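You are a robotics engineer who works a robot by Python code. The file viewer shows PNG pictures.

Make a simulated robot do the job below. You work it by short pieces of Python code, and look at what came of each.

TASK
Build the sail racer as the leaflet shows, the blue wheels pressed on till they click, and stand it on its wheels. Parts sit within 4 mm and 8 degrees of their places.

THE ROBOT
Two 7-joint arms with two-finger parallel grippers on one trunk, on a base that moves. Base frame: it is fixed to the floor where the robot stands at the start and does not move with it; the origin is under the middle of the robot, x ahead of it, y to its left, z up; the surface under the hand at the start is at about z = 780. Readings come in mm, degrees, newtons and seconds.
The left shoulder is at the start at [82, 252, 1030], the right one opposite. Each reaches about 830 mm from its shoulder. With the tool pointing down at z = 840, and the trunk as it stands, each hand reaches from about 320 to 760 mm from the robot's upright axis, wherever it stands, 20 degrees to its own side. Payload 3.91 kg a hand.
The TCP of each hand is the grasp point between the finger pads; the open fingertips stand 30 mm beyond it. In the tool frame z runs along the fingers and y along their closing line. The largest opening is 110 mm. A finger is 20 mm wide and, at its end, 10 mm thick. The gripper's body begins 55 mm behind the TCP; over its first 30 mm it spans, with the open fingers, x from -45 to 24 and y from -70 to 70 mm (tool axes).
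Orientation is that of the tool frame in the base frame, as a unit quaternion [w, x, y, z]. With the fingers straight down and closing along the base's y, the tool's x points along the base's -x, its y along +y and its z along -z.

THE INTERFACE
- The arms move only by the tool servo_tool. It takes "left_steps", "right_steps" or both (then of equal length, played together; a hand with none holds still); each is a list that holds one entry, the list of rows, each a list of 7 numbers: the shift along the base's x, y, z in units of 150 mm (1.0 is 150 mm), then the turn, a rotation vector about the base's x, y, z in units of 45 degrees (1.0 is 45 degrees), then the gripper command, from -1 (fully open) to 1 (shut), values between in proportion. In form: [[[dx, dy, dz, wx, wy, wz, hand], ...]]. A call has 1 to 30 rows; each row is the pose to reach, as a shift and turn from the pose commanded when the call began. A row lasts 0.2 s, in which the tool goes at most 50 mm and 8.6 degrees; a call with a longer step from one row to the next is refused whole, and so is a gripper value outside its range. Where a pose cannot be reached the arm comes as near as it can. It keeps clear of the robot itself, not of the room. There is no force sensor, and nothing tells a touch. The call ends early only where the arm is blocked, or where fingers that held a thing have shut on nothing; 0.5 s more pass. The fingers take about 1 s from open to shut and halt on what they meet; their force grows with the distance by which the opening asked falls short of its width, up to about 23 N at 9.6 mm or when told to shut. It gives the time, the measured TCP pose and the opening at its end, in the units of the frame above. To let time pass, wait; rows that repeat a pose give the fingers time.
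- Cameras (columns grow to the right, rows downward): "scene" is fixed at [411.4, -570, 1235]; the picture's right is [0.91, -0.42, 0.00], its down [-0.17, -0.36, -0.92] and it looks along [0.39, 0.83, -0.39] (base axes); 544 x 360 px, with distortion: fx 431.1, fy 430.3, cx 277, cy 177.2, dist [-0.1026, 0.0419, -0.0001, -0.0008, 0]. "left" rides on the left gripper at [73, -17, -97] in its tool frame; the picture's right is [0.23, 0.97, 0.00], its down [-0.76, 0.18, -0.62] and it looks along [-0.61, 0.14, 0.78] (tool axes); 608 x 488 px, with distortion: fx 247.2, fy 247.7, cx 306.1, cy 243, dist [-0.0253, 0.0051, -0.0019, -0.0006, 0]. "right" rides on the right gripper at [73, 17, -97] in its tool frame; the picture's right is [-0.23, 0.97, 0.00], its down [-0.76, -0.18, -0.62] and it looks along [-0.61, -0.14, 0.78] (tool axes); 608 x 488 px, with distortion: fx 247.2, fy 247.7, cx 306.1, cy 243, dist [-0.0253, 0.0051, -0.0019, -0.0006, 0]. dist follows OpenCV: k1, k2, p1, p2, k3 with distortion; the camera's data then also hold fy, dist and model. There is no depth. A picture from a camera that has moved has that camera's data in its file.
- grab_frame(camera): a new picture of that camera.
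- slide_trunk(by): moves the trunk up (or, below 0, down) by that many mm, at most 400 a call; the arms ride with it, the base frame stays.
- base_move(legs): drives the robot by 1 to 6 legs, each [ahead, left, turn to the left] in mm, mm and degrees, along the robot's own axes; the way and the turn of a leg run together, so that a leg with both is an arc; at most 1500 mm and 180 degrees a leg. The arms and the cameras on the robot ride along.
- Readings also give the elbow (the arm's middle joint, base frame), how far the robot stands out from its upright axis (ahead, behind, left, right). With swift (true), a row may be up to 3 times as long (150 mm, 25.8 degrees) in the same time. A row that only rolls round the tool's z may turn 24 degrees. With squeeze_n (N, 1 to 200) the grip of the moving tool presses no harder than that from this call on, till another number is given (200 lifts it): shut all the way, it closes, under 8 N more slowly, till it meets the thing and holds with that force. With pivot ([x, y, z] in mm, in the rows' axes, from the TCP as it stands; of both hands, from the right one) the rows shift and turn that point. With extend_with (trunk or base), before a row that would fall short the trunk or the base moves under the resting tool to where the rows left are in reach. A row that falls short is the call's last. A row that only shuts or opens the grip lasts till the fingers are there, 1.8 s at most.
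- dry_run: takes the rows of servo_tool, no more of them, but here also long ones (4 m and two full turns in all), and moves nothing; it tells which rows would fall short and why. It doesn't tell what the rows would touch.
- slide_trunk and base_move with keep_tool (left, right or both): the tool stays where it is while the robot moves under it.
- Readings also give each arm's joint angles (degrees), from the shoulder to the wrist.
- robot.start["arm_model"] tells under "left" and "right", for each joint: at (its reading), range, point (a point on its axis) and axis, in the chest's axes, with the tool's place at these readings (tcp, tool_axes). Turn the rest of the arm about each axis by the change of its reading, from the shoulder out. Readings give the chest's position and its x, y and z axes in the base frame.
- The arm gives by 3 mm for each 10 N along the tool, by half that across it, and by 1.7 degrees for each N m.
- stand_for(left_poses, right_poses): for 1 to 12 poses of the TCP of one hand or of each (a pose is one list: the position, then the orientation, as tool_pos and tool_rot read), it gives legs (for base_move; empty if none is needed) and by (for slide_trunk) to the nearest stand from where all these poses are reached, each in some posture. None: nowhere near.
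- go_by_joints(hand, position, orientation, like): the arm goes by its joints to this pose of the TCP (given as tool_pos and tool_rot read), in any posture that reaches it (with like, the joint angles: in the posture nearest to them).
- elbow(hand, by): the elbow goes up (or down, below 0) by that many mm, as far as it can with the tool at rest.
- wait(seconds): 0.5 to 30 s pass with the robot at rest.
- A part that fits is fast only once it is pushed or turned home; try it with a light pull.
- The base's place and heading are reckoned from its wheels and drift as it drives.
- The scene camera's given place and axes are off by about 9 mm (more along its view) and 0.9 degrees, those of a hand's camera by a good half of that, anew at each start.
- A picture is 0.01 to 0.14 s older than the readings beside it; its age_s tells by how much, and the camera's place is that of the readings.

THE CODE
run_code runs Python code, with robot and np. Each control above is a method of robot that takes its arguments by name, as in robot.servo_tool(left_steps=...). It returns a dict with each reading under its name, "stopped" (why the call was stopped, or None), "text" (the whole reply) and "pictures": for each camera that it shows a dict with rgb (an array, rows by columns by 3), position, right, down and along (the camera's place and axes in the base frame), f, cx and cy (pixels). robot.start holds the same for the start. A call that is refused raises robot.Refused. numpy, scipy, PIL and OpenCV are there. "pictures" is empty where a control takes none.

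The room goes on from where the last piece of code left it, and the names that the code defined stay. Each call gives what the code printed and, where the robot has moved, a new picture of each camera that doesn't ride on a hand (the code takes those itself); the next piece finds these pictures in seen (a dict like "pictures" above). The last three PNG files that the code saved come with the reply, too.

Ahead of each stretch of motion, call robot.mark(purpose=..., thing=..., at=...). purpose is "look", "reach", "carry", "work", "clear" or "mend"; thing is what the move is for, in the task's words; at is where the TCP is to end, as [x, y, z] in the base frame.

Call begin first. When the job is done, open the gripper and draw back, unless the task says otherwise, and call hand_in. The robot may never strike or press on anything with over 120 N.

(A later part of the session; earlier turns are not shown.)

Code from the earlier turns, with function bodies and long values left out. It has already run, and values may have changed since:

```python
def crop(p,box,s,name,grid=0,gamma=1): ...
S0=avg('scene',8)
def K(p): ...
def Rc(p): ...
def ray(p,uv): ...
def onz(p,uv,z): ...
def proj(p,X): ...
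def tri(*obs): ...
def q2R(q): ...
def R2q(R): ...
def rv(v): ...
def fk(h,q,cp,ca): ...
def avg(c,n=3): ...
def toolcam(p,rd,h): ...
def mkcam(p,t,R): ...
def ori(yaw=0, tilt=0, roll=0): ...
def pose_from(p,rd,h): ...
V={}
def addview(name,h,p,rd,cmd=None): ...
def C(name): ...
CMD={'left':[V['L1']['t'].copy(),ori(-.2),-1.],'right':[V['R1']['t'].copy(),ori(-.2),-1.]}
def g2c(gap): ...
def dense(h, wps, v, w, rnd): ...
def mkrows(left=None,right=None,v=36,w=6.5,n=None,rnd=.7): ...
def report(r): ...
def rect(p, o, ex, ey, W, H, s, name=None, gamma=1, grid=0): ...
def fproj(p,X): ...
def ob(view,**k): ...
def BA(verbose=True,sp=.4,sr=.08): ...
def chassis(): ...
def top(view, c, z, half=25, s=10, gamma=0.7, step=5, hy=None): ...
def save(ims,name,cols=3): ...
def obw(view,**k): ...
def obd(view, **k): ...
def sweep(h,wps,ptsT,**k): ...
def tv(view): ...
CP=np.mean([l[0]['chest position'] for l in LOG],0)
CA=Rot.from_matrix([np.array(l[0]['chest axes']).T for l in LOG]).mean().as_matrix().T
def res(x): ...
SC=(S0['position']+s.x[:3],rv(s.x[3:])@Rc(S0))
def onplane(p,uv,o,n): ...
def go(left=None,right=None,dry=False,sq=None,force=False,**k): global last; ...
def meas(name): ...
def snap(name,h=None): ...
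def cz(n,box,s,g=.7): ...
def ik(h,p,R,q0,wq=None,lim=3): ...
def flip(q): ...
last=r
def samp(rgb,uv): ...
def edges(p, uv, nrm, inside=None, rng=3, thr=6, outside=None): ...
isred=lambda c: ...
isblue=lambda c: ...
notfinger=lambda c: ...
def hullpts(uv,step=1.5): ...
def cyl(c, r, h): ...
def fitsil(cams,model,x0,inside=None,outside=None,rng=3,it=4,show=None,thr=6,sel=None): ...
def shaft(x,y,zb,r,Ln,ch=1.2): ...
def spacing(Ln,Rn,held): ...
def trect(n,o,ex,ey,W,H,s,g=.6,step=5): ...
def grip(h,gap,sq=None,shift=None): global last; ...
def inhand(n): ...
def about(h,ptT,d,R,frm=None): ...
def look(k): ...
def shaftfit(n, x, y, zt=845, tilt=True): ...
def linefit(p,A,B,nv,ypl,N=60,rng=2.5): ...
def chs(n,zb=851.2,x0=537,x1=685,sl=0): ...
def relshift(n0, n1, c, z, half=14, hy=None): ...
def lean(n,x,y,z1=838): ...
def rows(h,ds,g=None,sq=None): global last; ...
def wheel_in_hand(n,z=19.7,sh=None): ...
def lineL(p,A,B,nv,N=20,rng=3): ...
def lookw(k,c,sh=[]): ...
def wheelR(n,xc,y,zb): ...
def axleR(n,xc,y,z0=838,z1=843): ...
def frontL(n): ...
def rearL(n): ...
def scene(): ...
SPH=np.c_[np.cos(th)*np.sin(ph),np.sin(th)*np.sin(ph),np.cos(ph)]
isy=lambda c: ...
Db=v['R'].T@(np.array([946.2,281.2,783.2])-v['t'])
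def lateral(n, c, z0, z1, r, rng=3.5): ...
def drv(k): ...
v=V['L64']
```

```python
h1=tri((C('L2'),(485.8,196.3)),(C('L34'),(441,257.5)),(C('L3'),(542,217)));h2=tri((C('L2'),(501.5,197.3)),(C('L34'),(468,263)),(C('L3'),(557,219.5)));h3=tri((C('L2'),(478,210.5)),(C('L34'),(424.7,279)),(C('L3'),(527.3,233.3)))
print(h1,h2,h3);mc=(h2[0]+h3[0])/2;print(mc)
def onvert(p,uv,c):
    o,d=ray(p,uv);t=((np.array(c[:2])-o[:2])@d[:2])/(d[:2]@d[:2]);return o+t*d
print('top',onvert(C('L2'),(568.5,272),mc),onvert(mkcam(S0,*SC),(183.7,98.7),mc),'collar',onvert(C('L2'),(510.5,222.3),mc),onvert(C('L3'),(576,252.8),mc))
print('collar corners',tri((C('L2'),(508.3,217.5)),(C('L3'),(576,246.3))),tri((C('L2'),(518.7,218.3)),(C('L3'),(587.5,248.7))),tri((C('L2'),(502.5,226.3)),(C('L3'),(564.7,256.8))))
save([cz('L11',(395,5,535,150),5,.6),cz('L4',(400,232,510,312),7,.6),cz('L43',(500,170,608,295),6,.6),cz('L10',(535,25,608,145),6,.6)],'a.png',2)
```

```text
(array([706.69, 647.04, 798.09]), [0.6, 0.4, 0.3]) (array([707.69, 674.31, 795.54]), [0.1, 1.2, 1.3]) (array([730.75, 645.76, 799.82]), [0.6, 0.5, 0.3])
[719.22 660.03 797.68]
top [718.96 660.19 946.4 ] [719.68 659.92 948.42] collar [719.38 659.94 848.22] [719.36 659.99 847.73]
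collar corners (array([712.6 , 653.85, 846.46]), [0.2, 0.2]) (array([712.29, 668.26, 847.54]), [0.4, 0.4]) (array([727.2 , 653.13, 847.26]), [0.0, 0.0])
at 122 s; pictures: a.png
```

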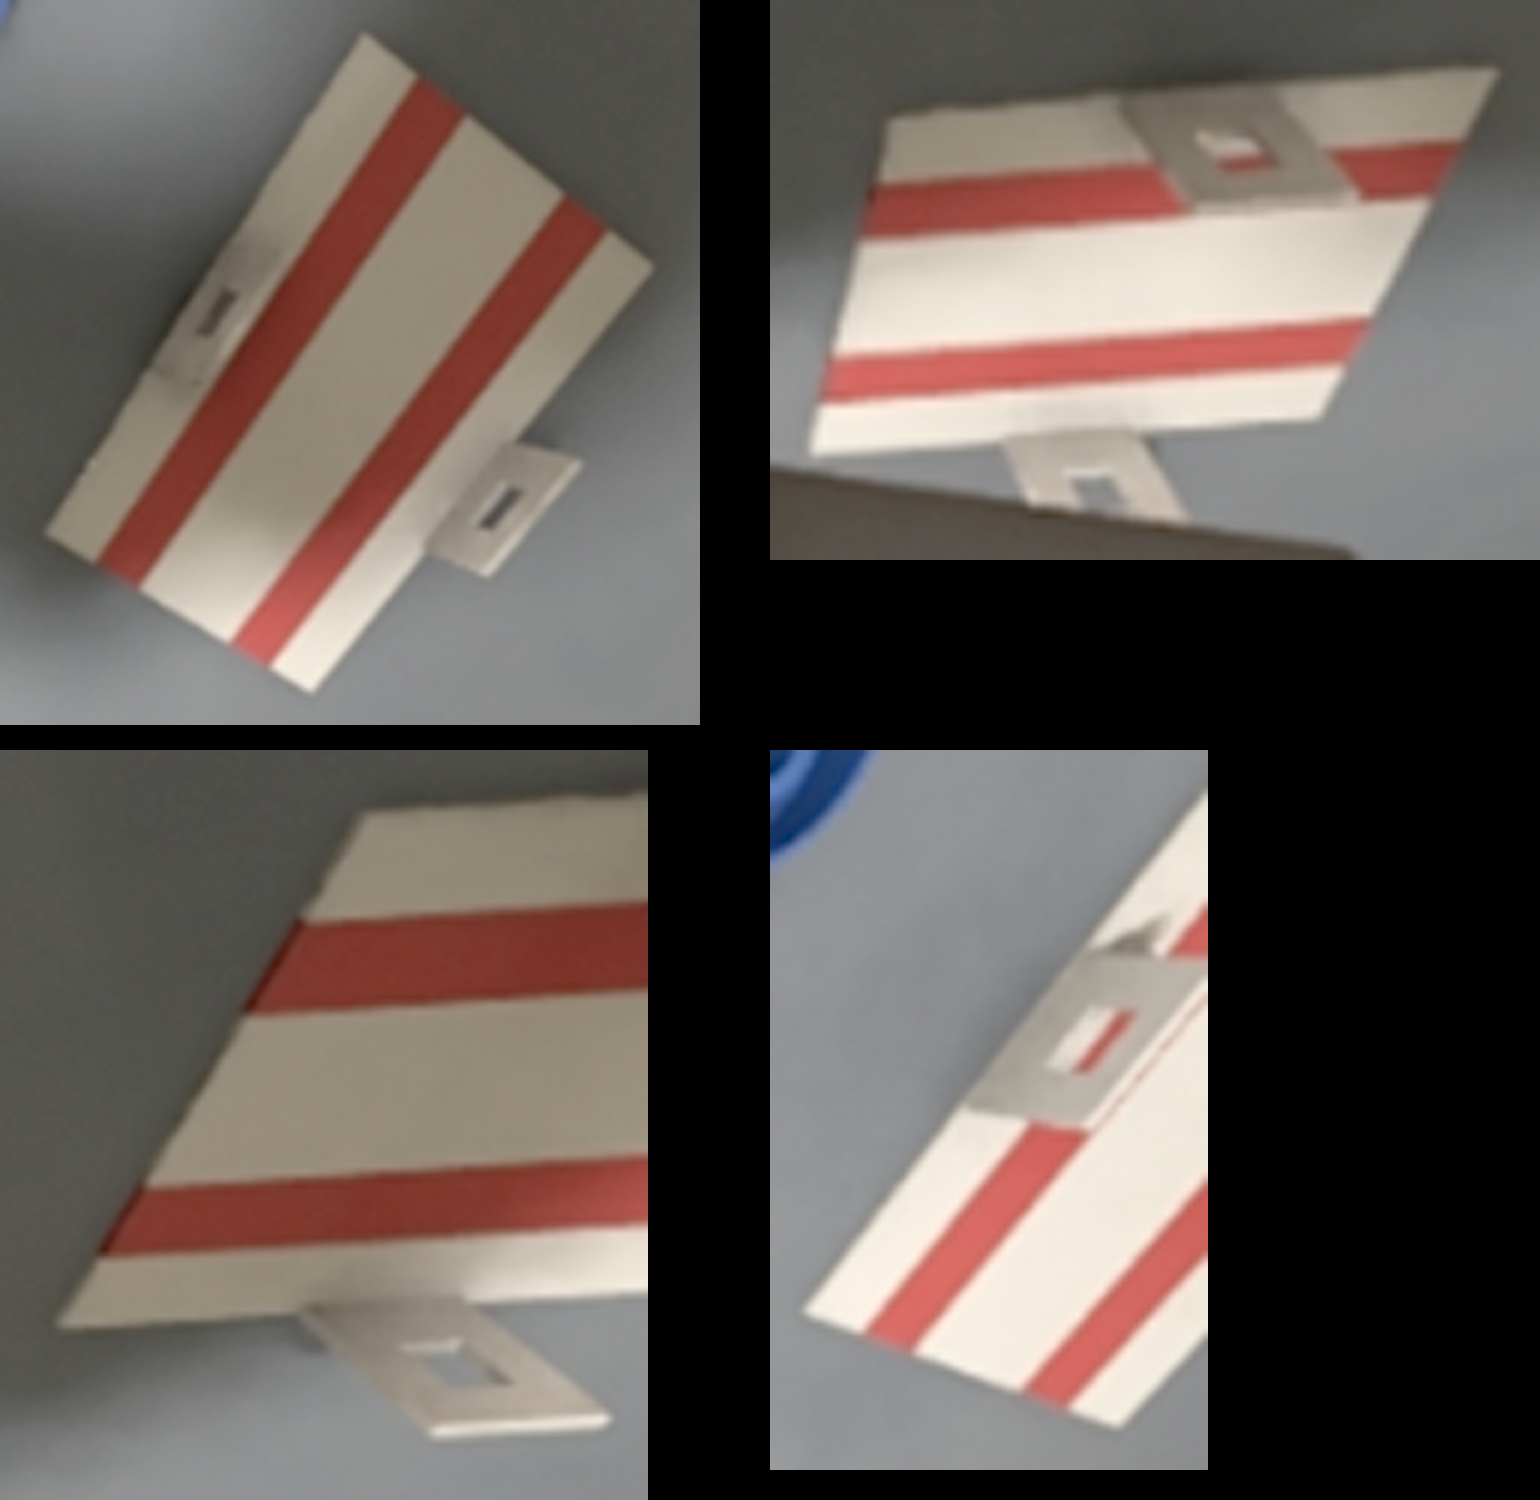

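```python
def pred(h,wps,**k):
    q=np.array(last[h+'_joint angles']);a,_=mkrows(**{h:wps},**k)
    for i,r_ in enumerate(a[h+'_steps'][0]):
        q,e=ik(h,CMD[h][0]+150*np.array(r_[:3]),rv(45*np.array(r_[3:6]))@CMD[h][1],q)
        if i%3==0 or i==len(a[h+'_steps'][0])-1: Pj=fk(h,q,CP,CA)[2];print(q.round(),'elb',Pj[3].round(),'wr',Pj[5].round(),round(e,1))
wl=[([600,159,893],None),([690,520,1005],ori(-8,3)),([719.3,660.5,1005],ori(-1,0)),([719.3,660.5,988],None,None,14)]
wr=[([615,-45,965],ori(80,43),110)]
pred('left',wl);pred('right',wr);go(left=wl,right=wr,dry=True)
```

```text
[ 134.   37. -101.  136.   71.  -67.   59.] elb [ 567.  512. 1075.] wr [ 552.  208. 1026.] 0.0
[142.  48. -96. 137.  87. -72.  52.] elb [ 523.  561. 1101.] wr [ 561.  255. 1086.] 0.0
[145.  61. -96. 131.  98. -80.  40.] elb [ 462.  613. 1095.] wr [ 595.  336. 1122.] 0.0
[149.  69. -96. 119. 103. -92.  31.] elb [ 423.  635. 1089.] wr [ 632.  418. 1156.] 0.0
[ 151.   71.  -96.  102.  102. -103.   23.] elb [ 412.  640. 1091.] wr [ 671.  504. 1188.] 0.0
[ 152.   70.  -98.   83.   97. -108.    9.] elb [ 414.  639. 1092.] wr [ 703.  602. 1195.] 0.0
[ 150.   68. -100.   69.   94. -107.   -0.] elb [ 425.  634. 1091.] wr [ 719.  661. 1182.] 0.0
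[ 150.   68. -100.   69.   94. -106.   -0.] elb [ 425.  634. 1090.] wr [ 719.  661. 1178.] 0.0
[143.  31. -98. 141.  92. -73.  62.] elb [ 569. -315. 1125.] wr [ 507.  -18. 1070.] 2.6
[143.  45. -96. 141.  93. -66.  39.] elb [ 528. -382. 1110.] wr [ 532.  -75. 1089.] 4.1
[139.  57. -91. 137. 100. -57.  10.] elb [ 481. -433. 1082.] wr [ 563. -136. 1100.] 0.0
[135.  62. -87. 132. 110. -54. -12.] elb [ 461. -449. 1065.] wr [ 592. -173. 1104.] 0.0
20 rows every row is in reach
at 122 s; pictures: scene
```

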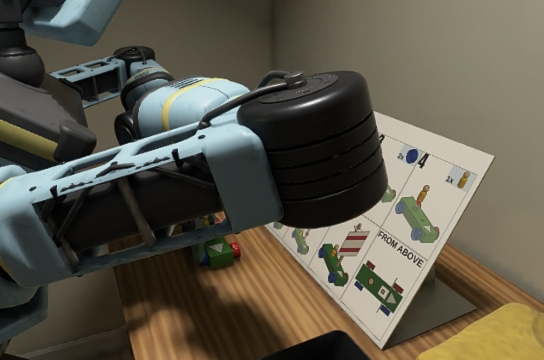

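```python
wl[0]=([603,156.5,895],None,None,18)
robot.mark(purpose='reach',thing='mast',at=[719.5,660.3,905])
go(left=wl,right=wr)
crop(snap('L66'),(0,0,608,340),2,'left.png',50,.7);crop(snap('R66'),(0,0,608,340),2,'right.png',50,.7)
print(V['L66']['t'])
save([top('L66',mc,z,16,14) for z in(797.5,847,947)],'a.png')
```

```text
left cmd [719.3 660.5 988. ] d [-0.9 -0.2  0.6] dR [ 0.2 -0.1 -0.3] gap 29.7 q [149.9, 68.7, -99.9, 69.8, 93.7, -106.4, -0.3] elb [424.0, 632.0, 1091.1]
right cmd [615. -45. 965.] d [ 0.3  0.7 -1.5] dR [0.2 0.1 0.1] gap 107.7 q [132.6, 62.0, -84.6, 131.7, 109.8, -54.5, -11.8] elb [465.9, -450.1, 1059.2]
chest [268.6, 82.9, 1040.1] stopped None
L66 meas-cmd [-1.  -1.2  1. ] [ 0.14 -0.07 -0.31]
R66 meas-cmd [ 0.3  0.9 -0.7] [0.14 0.05 0.09]
[718.33 659.26 988.97]
at 126 s; pictures: scene, left.png, right.png, a.png
```

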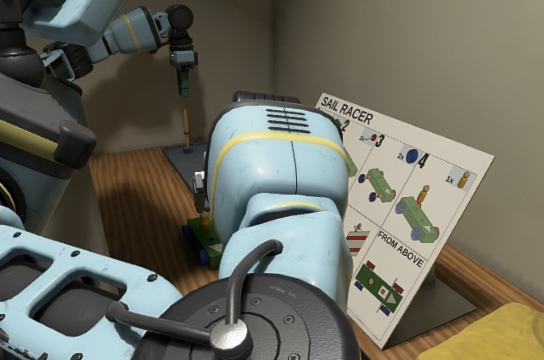

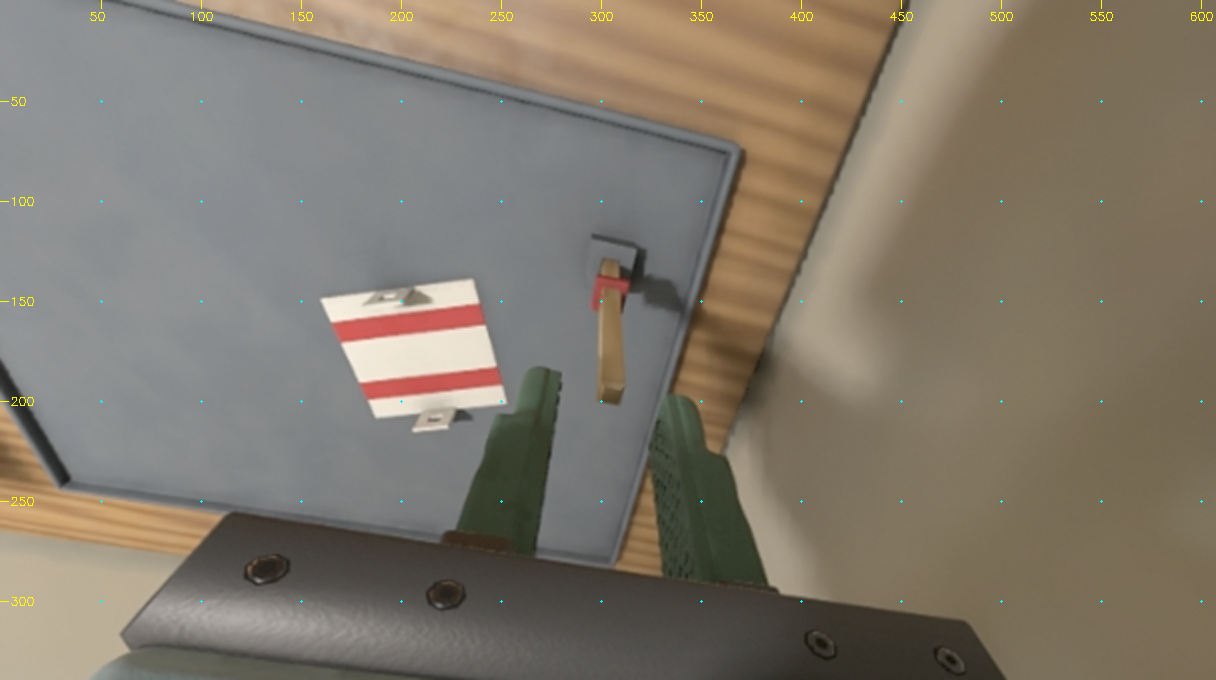

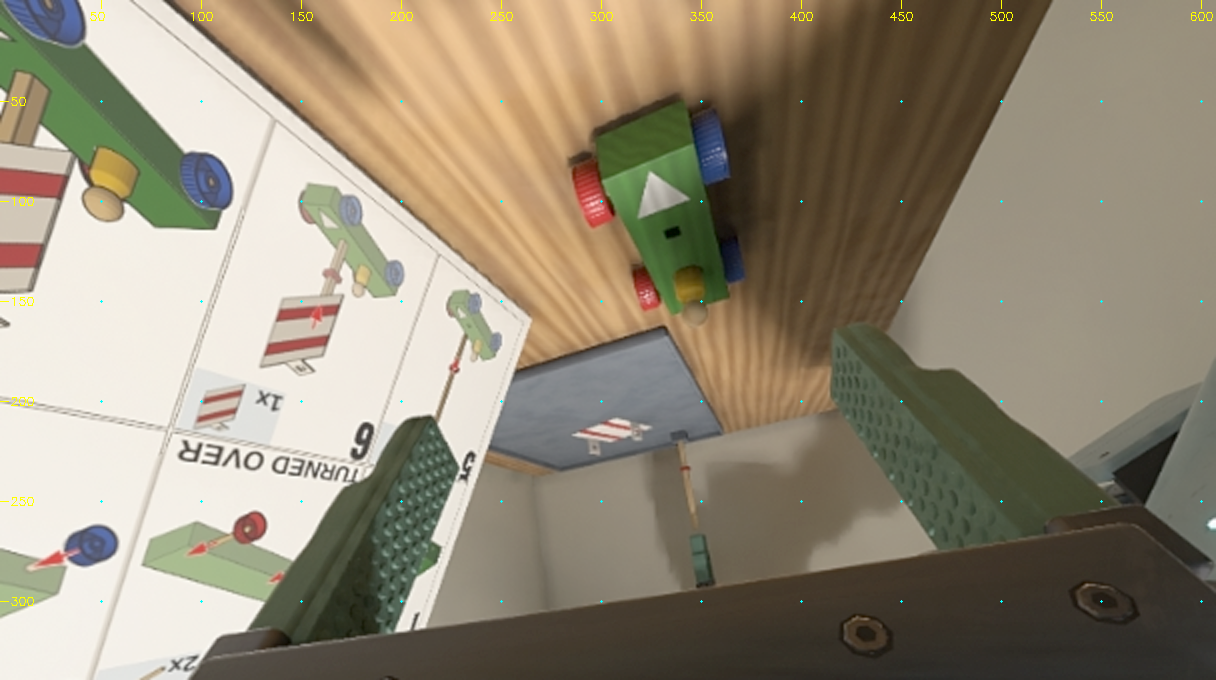

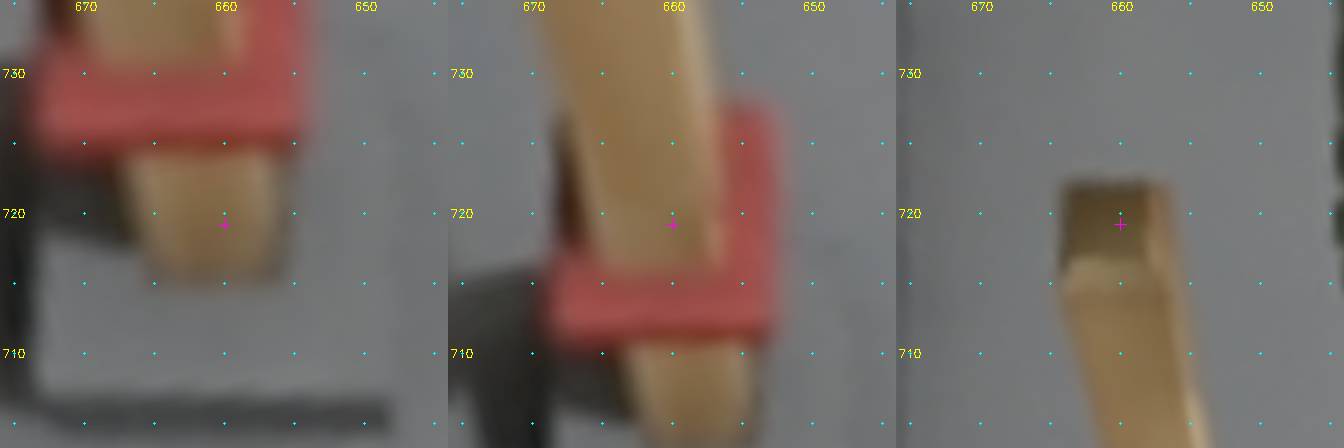

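```python
go(left=[([719.6,661.3,960],ori(0)),([719.6,661.3,905],None,20)],v=24)
snap('L67')
p=tv('L67');crop(C('L67'),(250,110,360,300),5,'a.png',10,.6)
print(V['L67']['t'],lateral('L67',(719.7,660.9),855,875,4.8))
save([top('L67',mc,z,16,14) for z in(797.5,847)],'b.png')
```

```text
left cmd [719.6 661.3 905. ] d [-0.6  1.1  0.3] dR [0.2 0.  0. ] gap 19.3 q [143.7, 71.9, -105.1, 74.2, 94.6, -95.1, 2.0] elb [411.9, 642.4, 1067.6]
right cmd [615. -45. 965.] d [ 0.2  0.8 -1. ] dR [0.2 0.1 0.1] gap 107.7 q [133.7, 62.0, -85.8, 131.8, 110.1, -54.0, -12.0] elb [464.7, -449.8, 1064.2]
chest [268.5, 82.9, 1040.6] stopped None
L67 meas-cmd [0.3 0.9 1.2] [0.21 0.02 0.  ]
[719.94 662.23 906.2 ] (array([719.58, 661.48,   0.  ]), array([-0.2 ,  0.98,  0.  ]), np.float64(9.56))
at 128 s; pictures: scene, a.png, b.png
```

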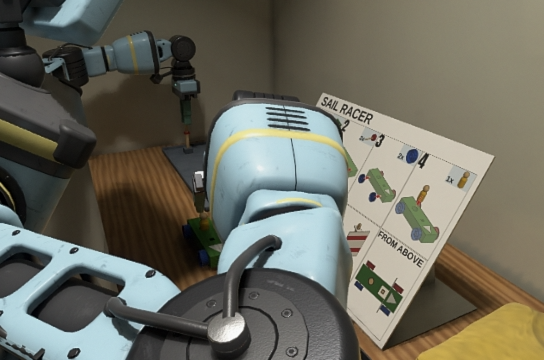

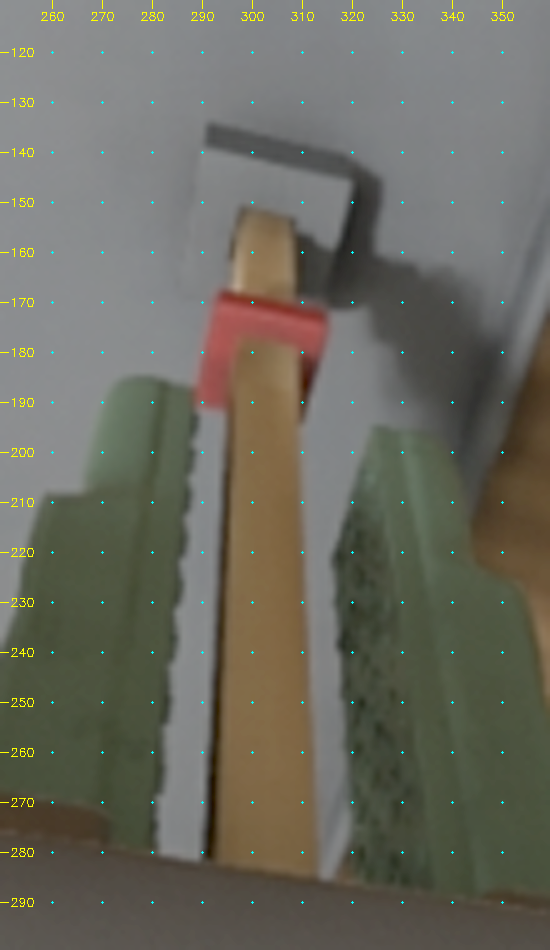

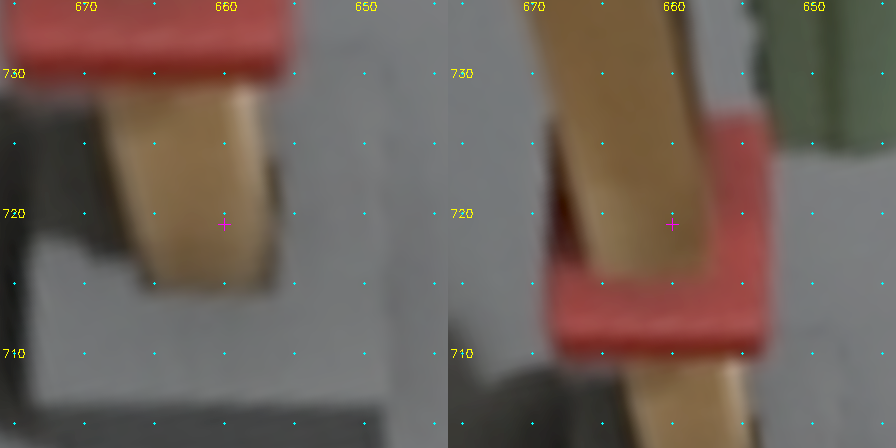

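```python
grip('left',0,sq=200,shift=[0,-.5,0])
snap('L68')
assert 6.5<last['left_finger_gap']<9
robot.mark(purpose='carry',thing='mast',at=[610,102,918])
go(left=[(CMD['left'][0]+[0,0,35],None)],v=12)
snap('L69');snap('R69')
save([cz(n,(250,110,360,300),4,.6) for n in('L68','L69')],'a.png')
```

```text
left cmd [719.6 660.8 905. ] d [-0.6  1.3  0.1] dR [-0.1  0.   0. ] gap 7.6 q [143.6, 72.0, -105.0, 74.3, 94.7, -95.0, 1.9] elb [411.6, 640.0, 1065.9]
right cmd [615. -45. 965.] d [ 0.2  0.7 -1.1] dR [0.2 0.1 0.1] gap 107.7 q [133.7, 62.0, -85.8, 131.8, 110.1, -54.0, -12.0] elb [464.7, -449.8, 1064.2]
chest [268.5, 82.9, 1040.6] stopped None
L68 meas-cmd [0.1 1.4 0.7] [-0.   -0.02 -0.04]
left cmd [719.6 660.8 940. ] d [0.4 0.7 1. ] dR [ 0.2 -0.1  0. ] gap 7.6 q [146.1, 70.7, -102.7, 72.4, 94.2, -99.9, 1.5] elb [416.6, 636.5, 1073.8]
right cmd [615. -45. 965.] d [ 0.2  0.8 -1. ] dR [0.2 0.1 0.1] gap 107.7 q [133.7, 62.0, -85.8, 131.8, 110.1, -54.0, -12.0] elb [464.7, -449.8, 1064.2]
chest [268.5, 83.0, 1040.6] stopped None
L69 meas-cmd [1.  0.9 1.3] [ 0.22 -0.04  0.  ]
R69 meas-cmd [ 0.   1.2 -0.4] [0.12 0.03 0.12]
at 130 s; pictures: scene, a.png
```

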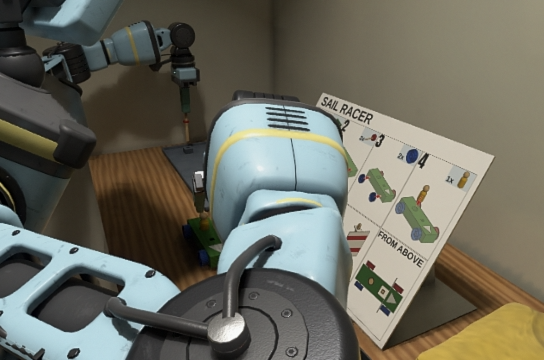

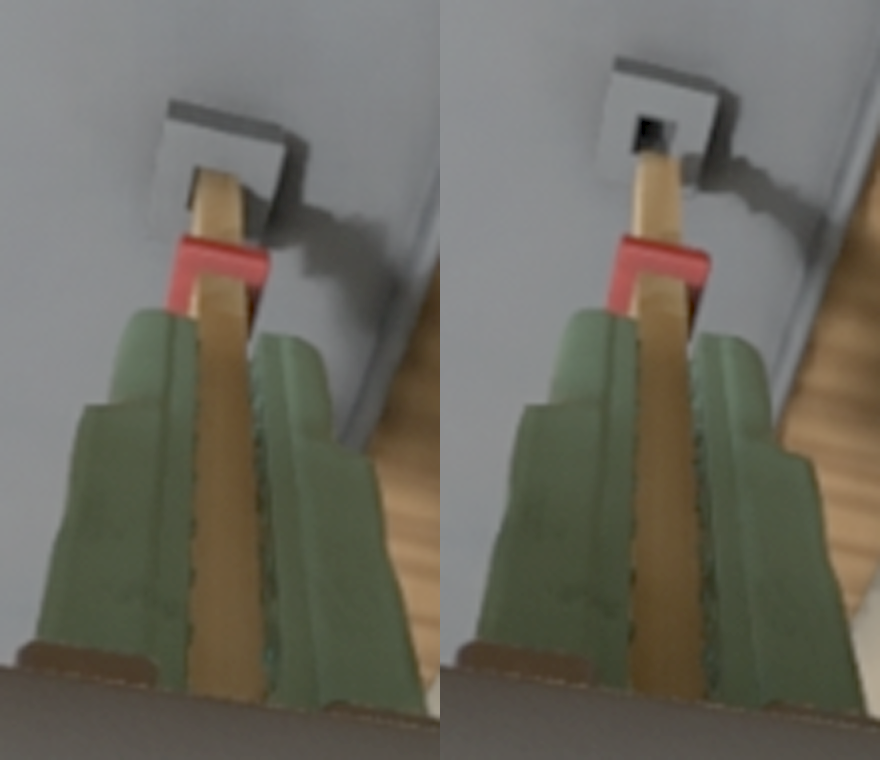

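```python
def sqr(c,z,a,yaw=0): return np.array([[c[0],c[1],z]])+np.array([[sx*a,sy*a,0] for sx in(-1,1) for sy in(-1,1)])@rv([0,0,yaw]).T
print(fitsil([C('R69')],lambda x:sqr(x,810.2,4.35),[610,102.5]))
go(left=[([712,625,985],None),([610,102.5,990],ori(0)),([610,102.5,941],None,None,18)],v=40)
snap('L70');snap('R70')
save([cz('L70',(265,110,345,200),7,.6),cz('R70',(310,90,370,160),9,.6)],'a.png')
save([top('L70',(610,110),810.2,30,10,hy=60)],'b.png')
save([trect('R70',[590,102.5,850],[1,0,0],[0,0,-1],40,50,16)],'c.png');print(V['L70']['t'])
```

```text
(array([610.8 , 103.11]), [18], np.float64(0.1))
left cmd [610.  102.5 941. ] d [-1.8 -1.1  1.5] dR [-0.1 -0.1  0. ] gap 7.6 q [148.7, 17.9, -97.0, 111.3, 112.1, -82.5, 90.8] elb [586.6, 407.0, 1160.8]
right cmd [615. -45. 965.] d [ 0.2  0.8 -1. ] dR [0.2 0.1 0.1] gap 107.7 q [133.9, 62.0, -85.6, 131.7, 110.3, -54.2, -11.9] elb [466.9, -449.9, 1061.9]
chest [268.7, 83.1, 1040.0] stopped None
L70 meas-cmd [-0.9 -1.   1.7] [-0.07 -0.03 -0.  ]
R70 meas-cmd [0.1 1.1 0.3] [0.12 0.01 0.09]
[609.12 101.46 942.66]
at 135 s; pictures: scene, a.png, b.png, c.png
```

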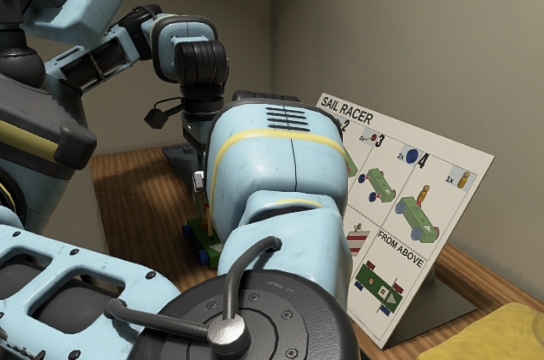

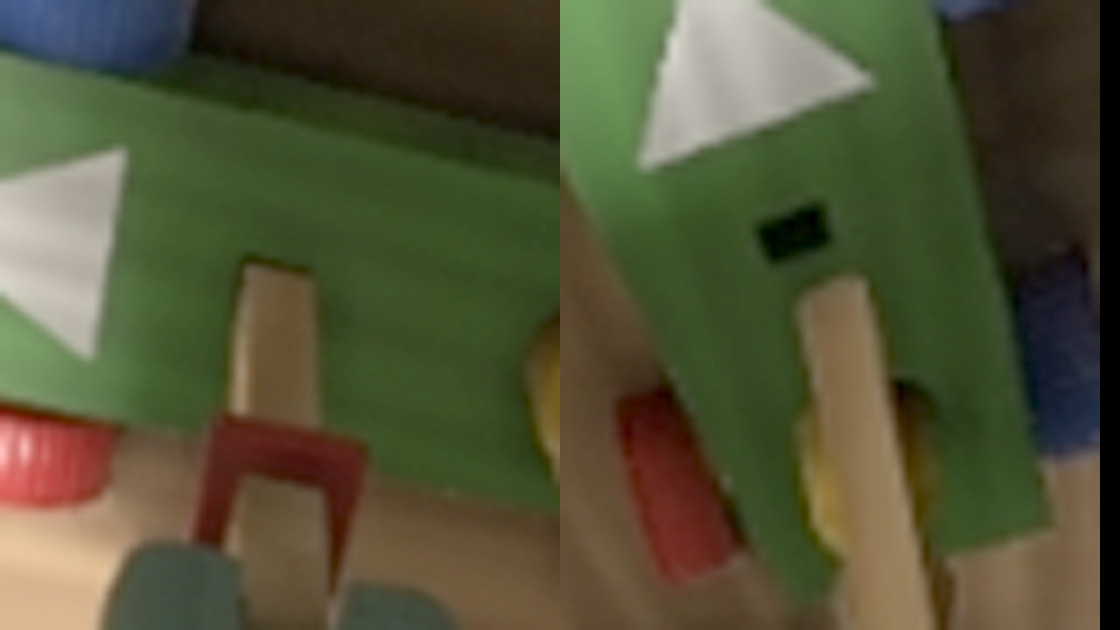

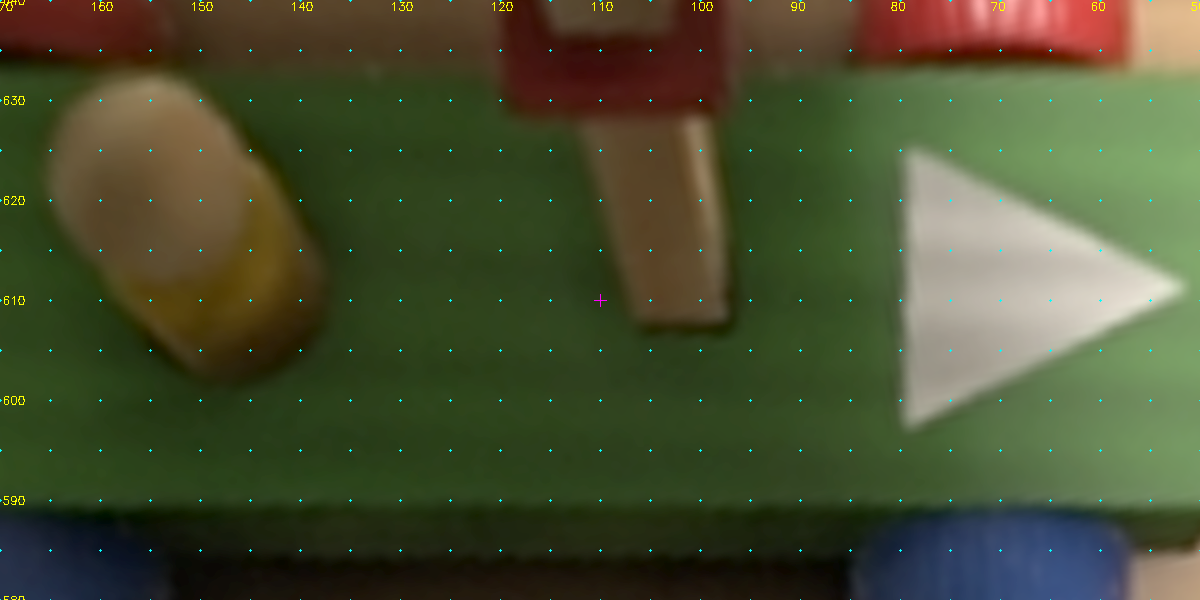

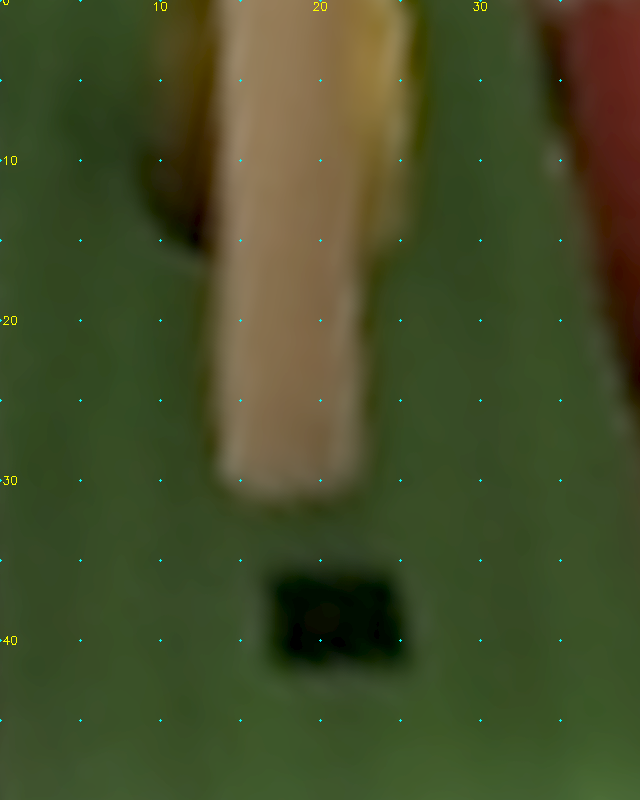

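```python
rows('left',[[1.8,-.1,-3.7],[2.7,-.2,-7.3]])
def mlook(k):
    snap('L%d'%k);snap('R%d'%k)
    save([top('L%d'%k,(610,95),810.2,22,16,hy=24),trect('R%d'%k,[590,102.5,840],[1,0,0],[0,0,-1],40,40,16)],'b.png');print(V['L%d'%k]['t'],C('L%d'%k)['position'])
mlook(71)
```

```text
left cmd [612.7 102.3 933.7] d [ 0.   0.2 -0.2] dR [-0.1 -0.1  0. ] gap 7.6 q [147.8, 17.9, -97.7, 111.3, 111.0, -82.0, 90.6] elb [587.0, 407.4, 1159.8]
right cmd [615. -45. 965.] d [ 0.2  0.8 -1.1] dR [0.2 0.1 0.1] gap 107.7 q [133.9, 62.0, -85.6, 131.7, 110.3, -54.2, -11.9] elb [466.9, -449.9, 1061.9]
chest [268.7, 83.1, 1040.0] stopped None
L71 meas-cmd [-0.   0.2  0.4] [-0.03 -0.02 -0.05]
R71 meas-cmd [0.1 1.1 0.3] [0.12 0.02 0.08]
[612.67 102.49 934.07] [ 538.58   86.96 1035.37]
at 135 s; pictures: scene, b.png
```

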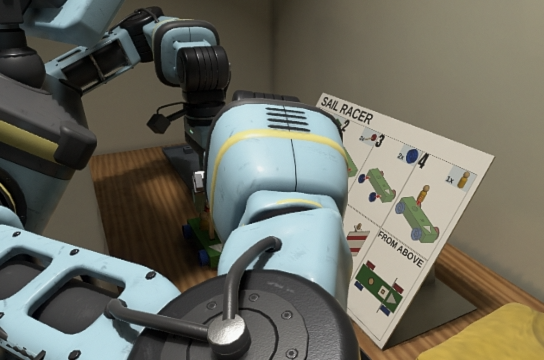

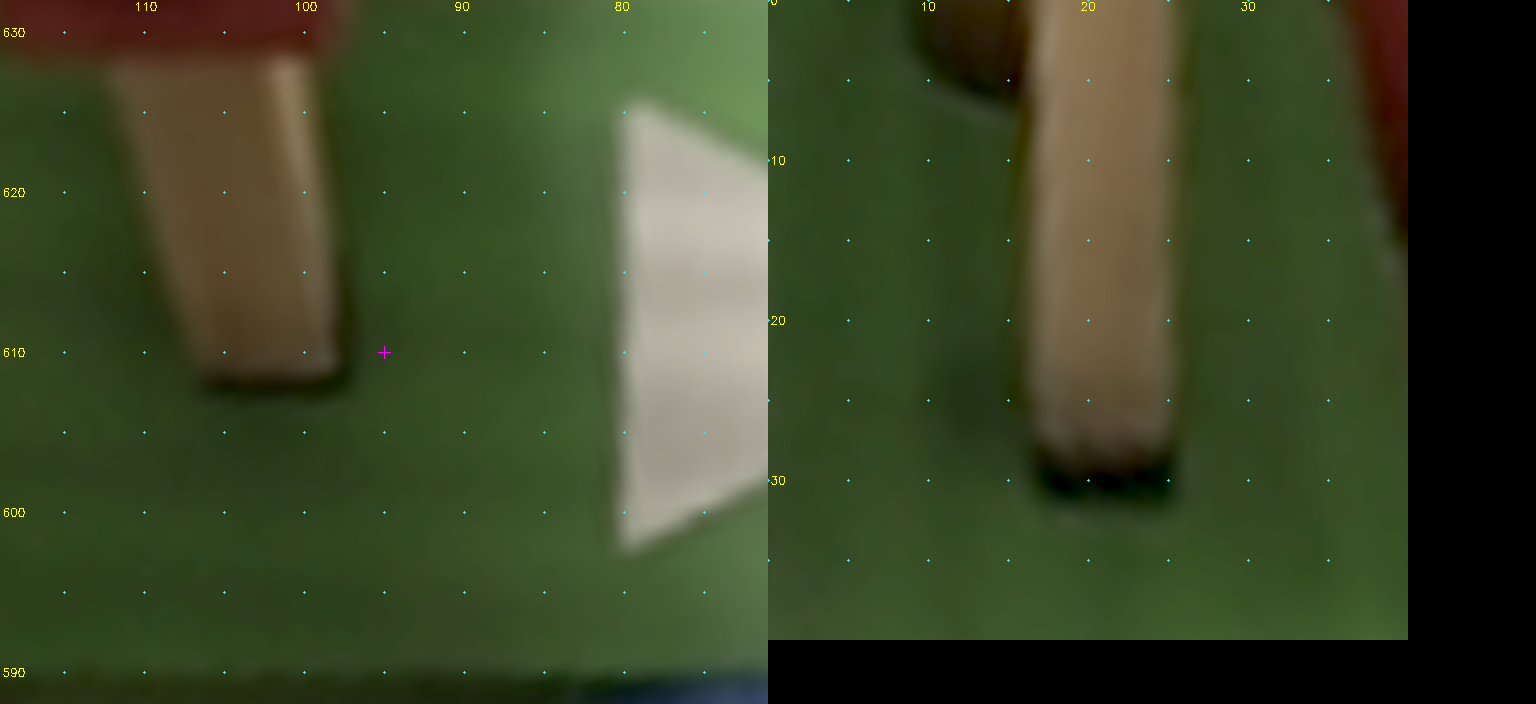

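```python
robot.mark(purpose='work',thing='mast',at=[612.7,102,915])
rows('left',[[0,-.3,-2.5],[0,-.3,-7]])
mlook(72)
if V['L72']['t'][2]<928.7:
    rows('left',[[0,0,-4],[0,0,-8],[0,0,-11],[0,0,-13]])
    mlook(73)
    save([cz(n,(265,130,345,200),6,.6) for n in('L70','L72','L73')],'a.png')
```

```text
left cmd [612.7 102.  926.7] d [ 0.4 -0.6 -0.7] dR [-0.1 -0.1  0. ] gap 7.6 q [147.1, 17.8, -98.2, 111.4, 110.1, -81.5, 90.7] elb [591.0, 406.9, 1150.8]
right cmd [615. -45. 965.] d [ 0.2  0.8 -1. ] dR [0.2 0.1 0.1] gap 107.7 q [133.9, 62.0, -85.6, 131.7, 110.3, -54.2, -11.9] elb [466.9, -449.9, 1061.9]
chest [268.7, 83.1, 1040.0] stopped None
L72 meas-cmd [ 0.8 -0.2  0.1] [-0.04 -0.02 -0.03]
R72 meas-cmd [0.1 1.1 0.3] [0.12 0.02 0.09]
[613.47 101.75 926.84] [ 539.38   86.22 1028.13]
left cmd [612.7 102.  913.7] d [-0.9 -1.5  0. ] dR [-0.1 -0.2  0. ] gap 7.6 q [146.0, 17.6, -99.1, 112.1, 108.5, -80.4, 91.5] elb [590.6, 408.2, 1144.7]
right cmd [615. -45. 965.] d [ 0.2  0.8 -1. ] dR [0.2 0.1 0.1] gap 107.7 q [133.9, 62.0, -85.6, 131.7, 110.3, -54.2, -11.9] elb [466.9, -449.9, 1061.9]
chest [268.7, 83.1, 1040.1] stopped None
L73 meas-cmd [-0.1 -0.8  1.1] [-0.06 -0.15 -0.01]
R73 meas-cmd [0.1 1.1 0.3] [0.12 0.01 0.09]
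[612.61 101.24 914.84] [ 538.31   85.72 1015.99]
at 137 s; pictures: scene, b.png, a.png
```

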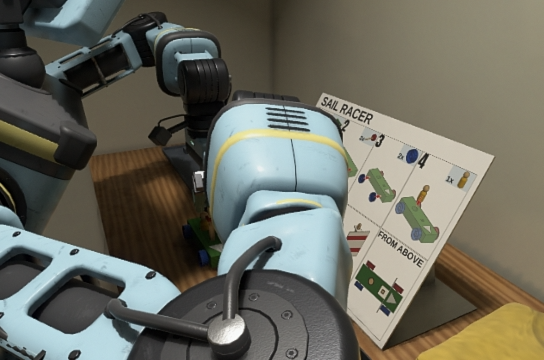

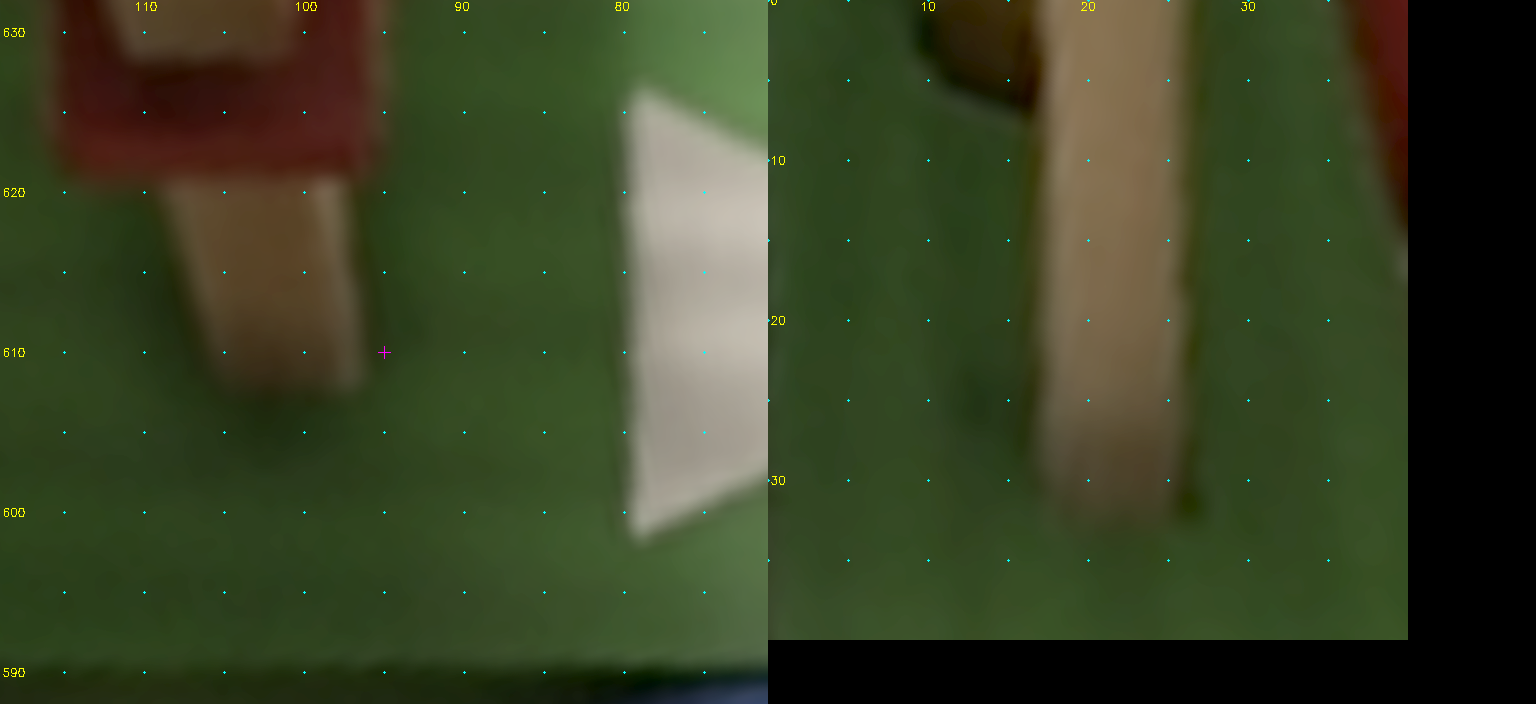

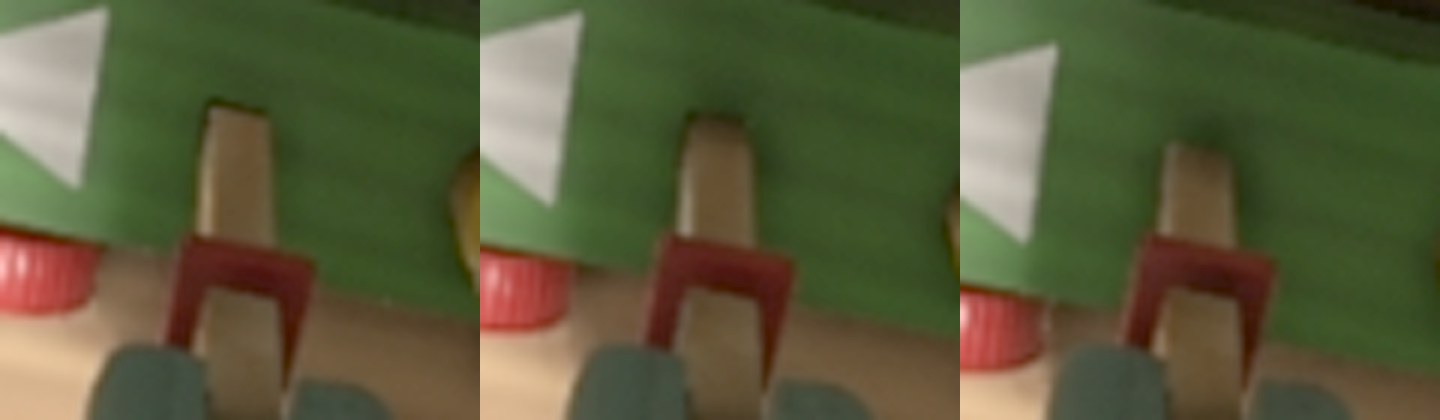

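```python
rows('left',[[0,0,-2],[0,0,-3.8]])
snap('L74');snap('R74');print(V['L74']['t'])
save([trect(n,[585,101.5,900],[1,0,0],[0,0,-1],50,100,8) for n in('R72','R73','R74')],'b.png')
```

```text
left cmd [612.7 102.  909.9] d [-1.1 -1.9  3.6] dR [ 0.  -0.3  0.1] gap 7.6 q [145.9, 17.5, -99.1, 112.0, 108.4, -80.4, 91.6] elb [592.2, 405.4, 1143.8]
right cmd [615. -45. 965.] d [ 0.   0.4 -0.6] dR [0.2 0.1 0.1] gap 107.7 q [133.8, 62.0, -85.7, 131.7, 110.3, -54.2, -11.9] elb [466.9, -449.9, 1061.9]
chest [268.5, 82.9, 1040.7] stopped None
L74 meas-cmd [-0.1 -1.2  4.6] [-0.01 -0.21  0.05]
R74 meas-cmd [-0.4  0.6 -0. ] [0.07 0.06 0.08]
[612.62 100.82 914.54]
at 138 s; pictures: scene, b.png
```

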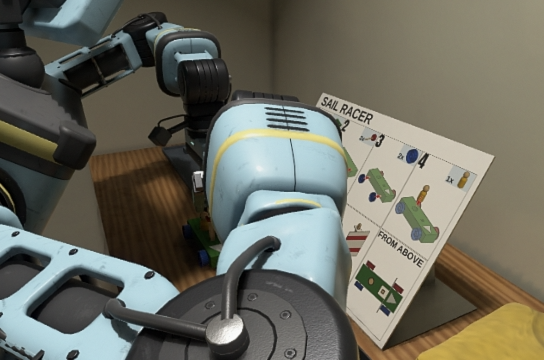

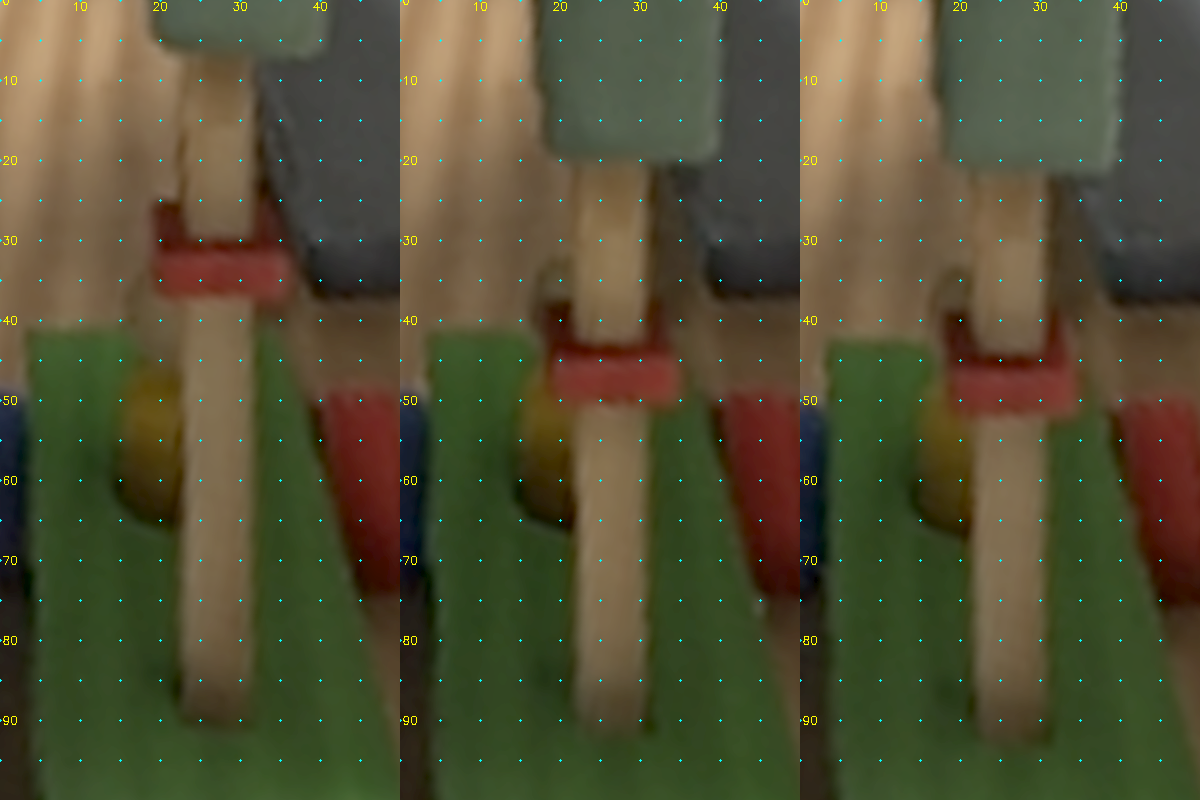

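```python
robot.mark(purpose='clear',thing='mast',at=[612.7,101.5,1005])
grip('left',40,shift=[0,-.5,4])
snap('L75');snap('R75')
a18=np.array([np.cos(np.radians(18)),np.sin(np.radians(18)),0]);e18=np.cross([0,0,1],a18)
sh=[]
def sailm(x,z=784.6): return np.array([[x[0],x[1],z]])+np.array([[sx*x[3]/2,sy*x[4]/2,0] for sx in(-1,1) for sy in(-1,1)])@rv([0,0,x[2]]).T
for n in('L66','L69','L67','L11','L4'):
    print(n,fitsil([C(n)],sailm,[800.3,549.7,18,85,96.7],show=sh,rng=4))
sc_=np.array([800.5,549.8,0])
ims=[]
for n in('L4','L10','L69','L43'):
    for d_ in(-42.5,40.5): ims.append(trect(n,sc_+d_*a18+20*e18+[0,0,820],-e18,[0,0,-1],40,40,9))
save(ims,'b.png',4);save(sh,'a.png')
```

```text
left cmd [612.7 101.5 913.9] d [ 0.1 -1.5 -0.7] dR [ 0.1 -0.2  0.1] gap 40.5 q [145.8, 17.4, -99.0, 112.0, 108.4, -80.5, 91.7] elb [591.0, 405.1, 1144.4]
right cmd [615. -45. 965.] d [ 0.5  0.3 -0.7] dR [0.2 0.1 0.1] gap 107.7 q [133.9, 62.0, -85.6, 131.7, 110.3, -54.2, -11.9] elb [466.9, -449.9, 1061.9]
chest [269.1, 83.4, 1039.3] stopped None
L75 meas-cmd [-0.2 -1.2  0.2] [ 0.08 -0.15  0.06]
R75 meas-cmd [0.  0.6 0.3] [0.09 0.   0.08]
L66 (array([799.64, 550.22,  18.01,  84.05,  95.79]), [178], np.float64(0.1))
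L69 (array([799.2 , 550.95,  18.04,  84.01,  95.65]), [204], np.float64(0.1))
L67 (array([798.78, 550.98,  18.05,  83.78,  95.41]), [216], np.float64(0.1))
L11 (array([799.23, 549.42,  17.93,  84.09,  95.79]), [238], np.float64(0.1))
L4 (array([799.07, 548.7 ,  17.99,  84.38,  95.8 ]), [177], np.float64(0.1))
at 139 s; pictures: scene, b.png, a.png
```

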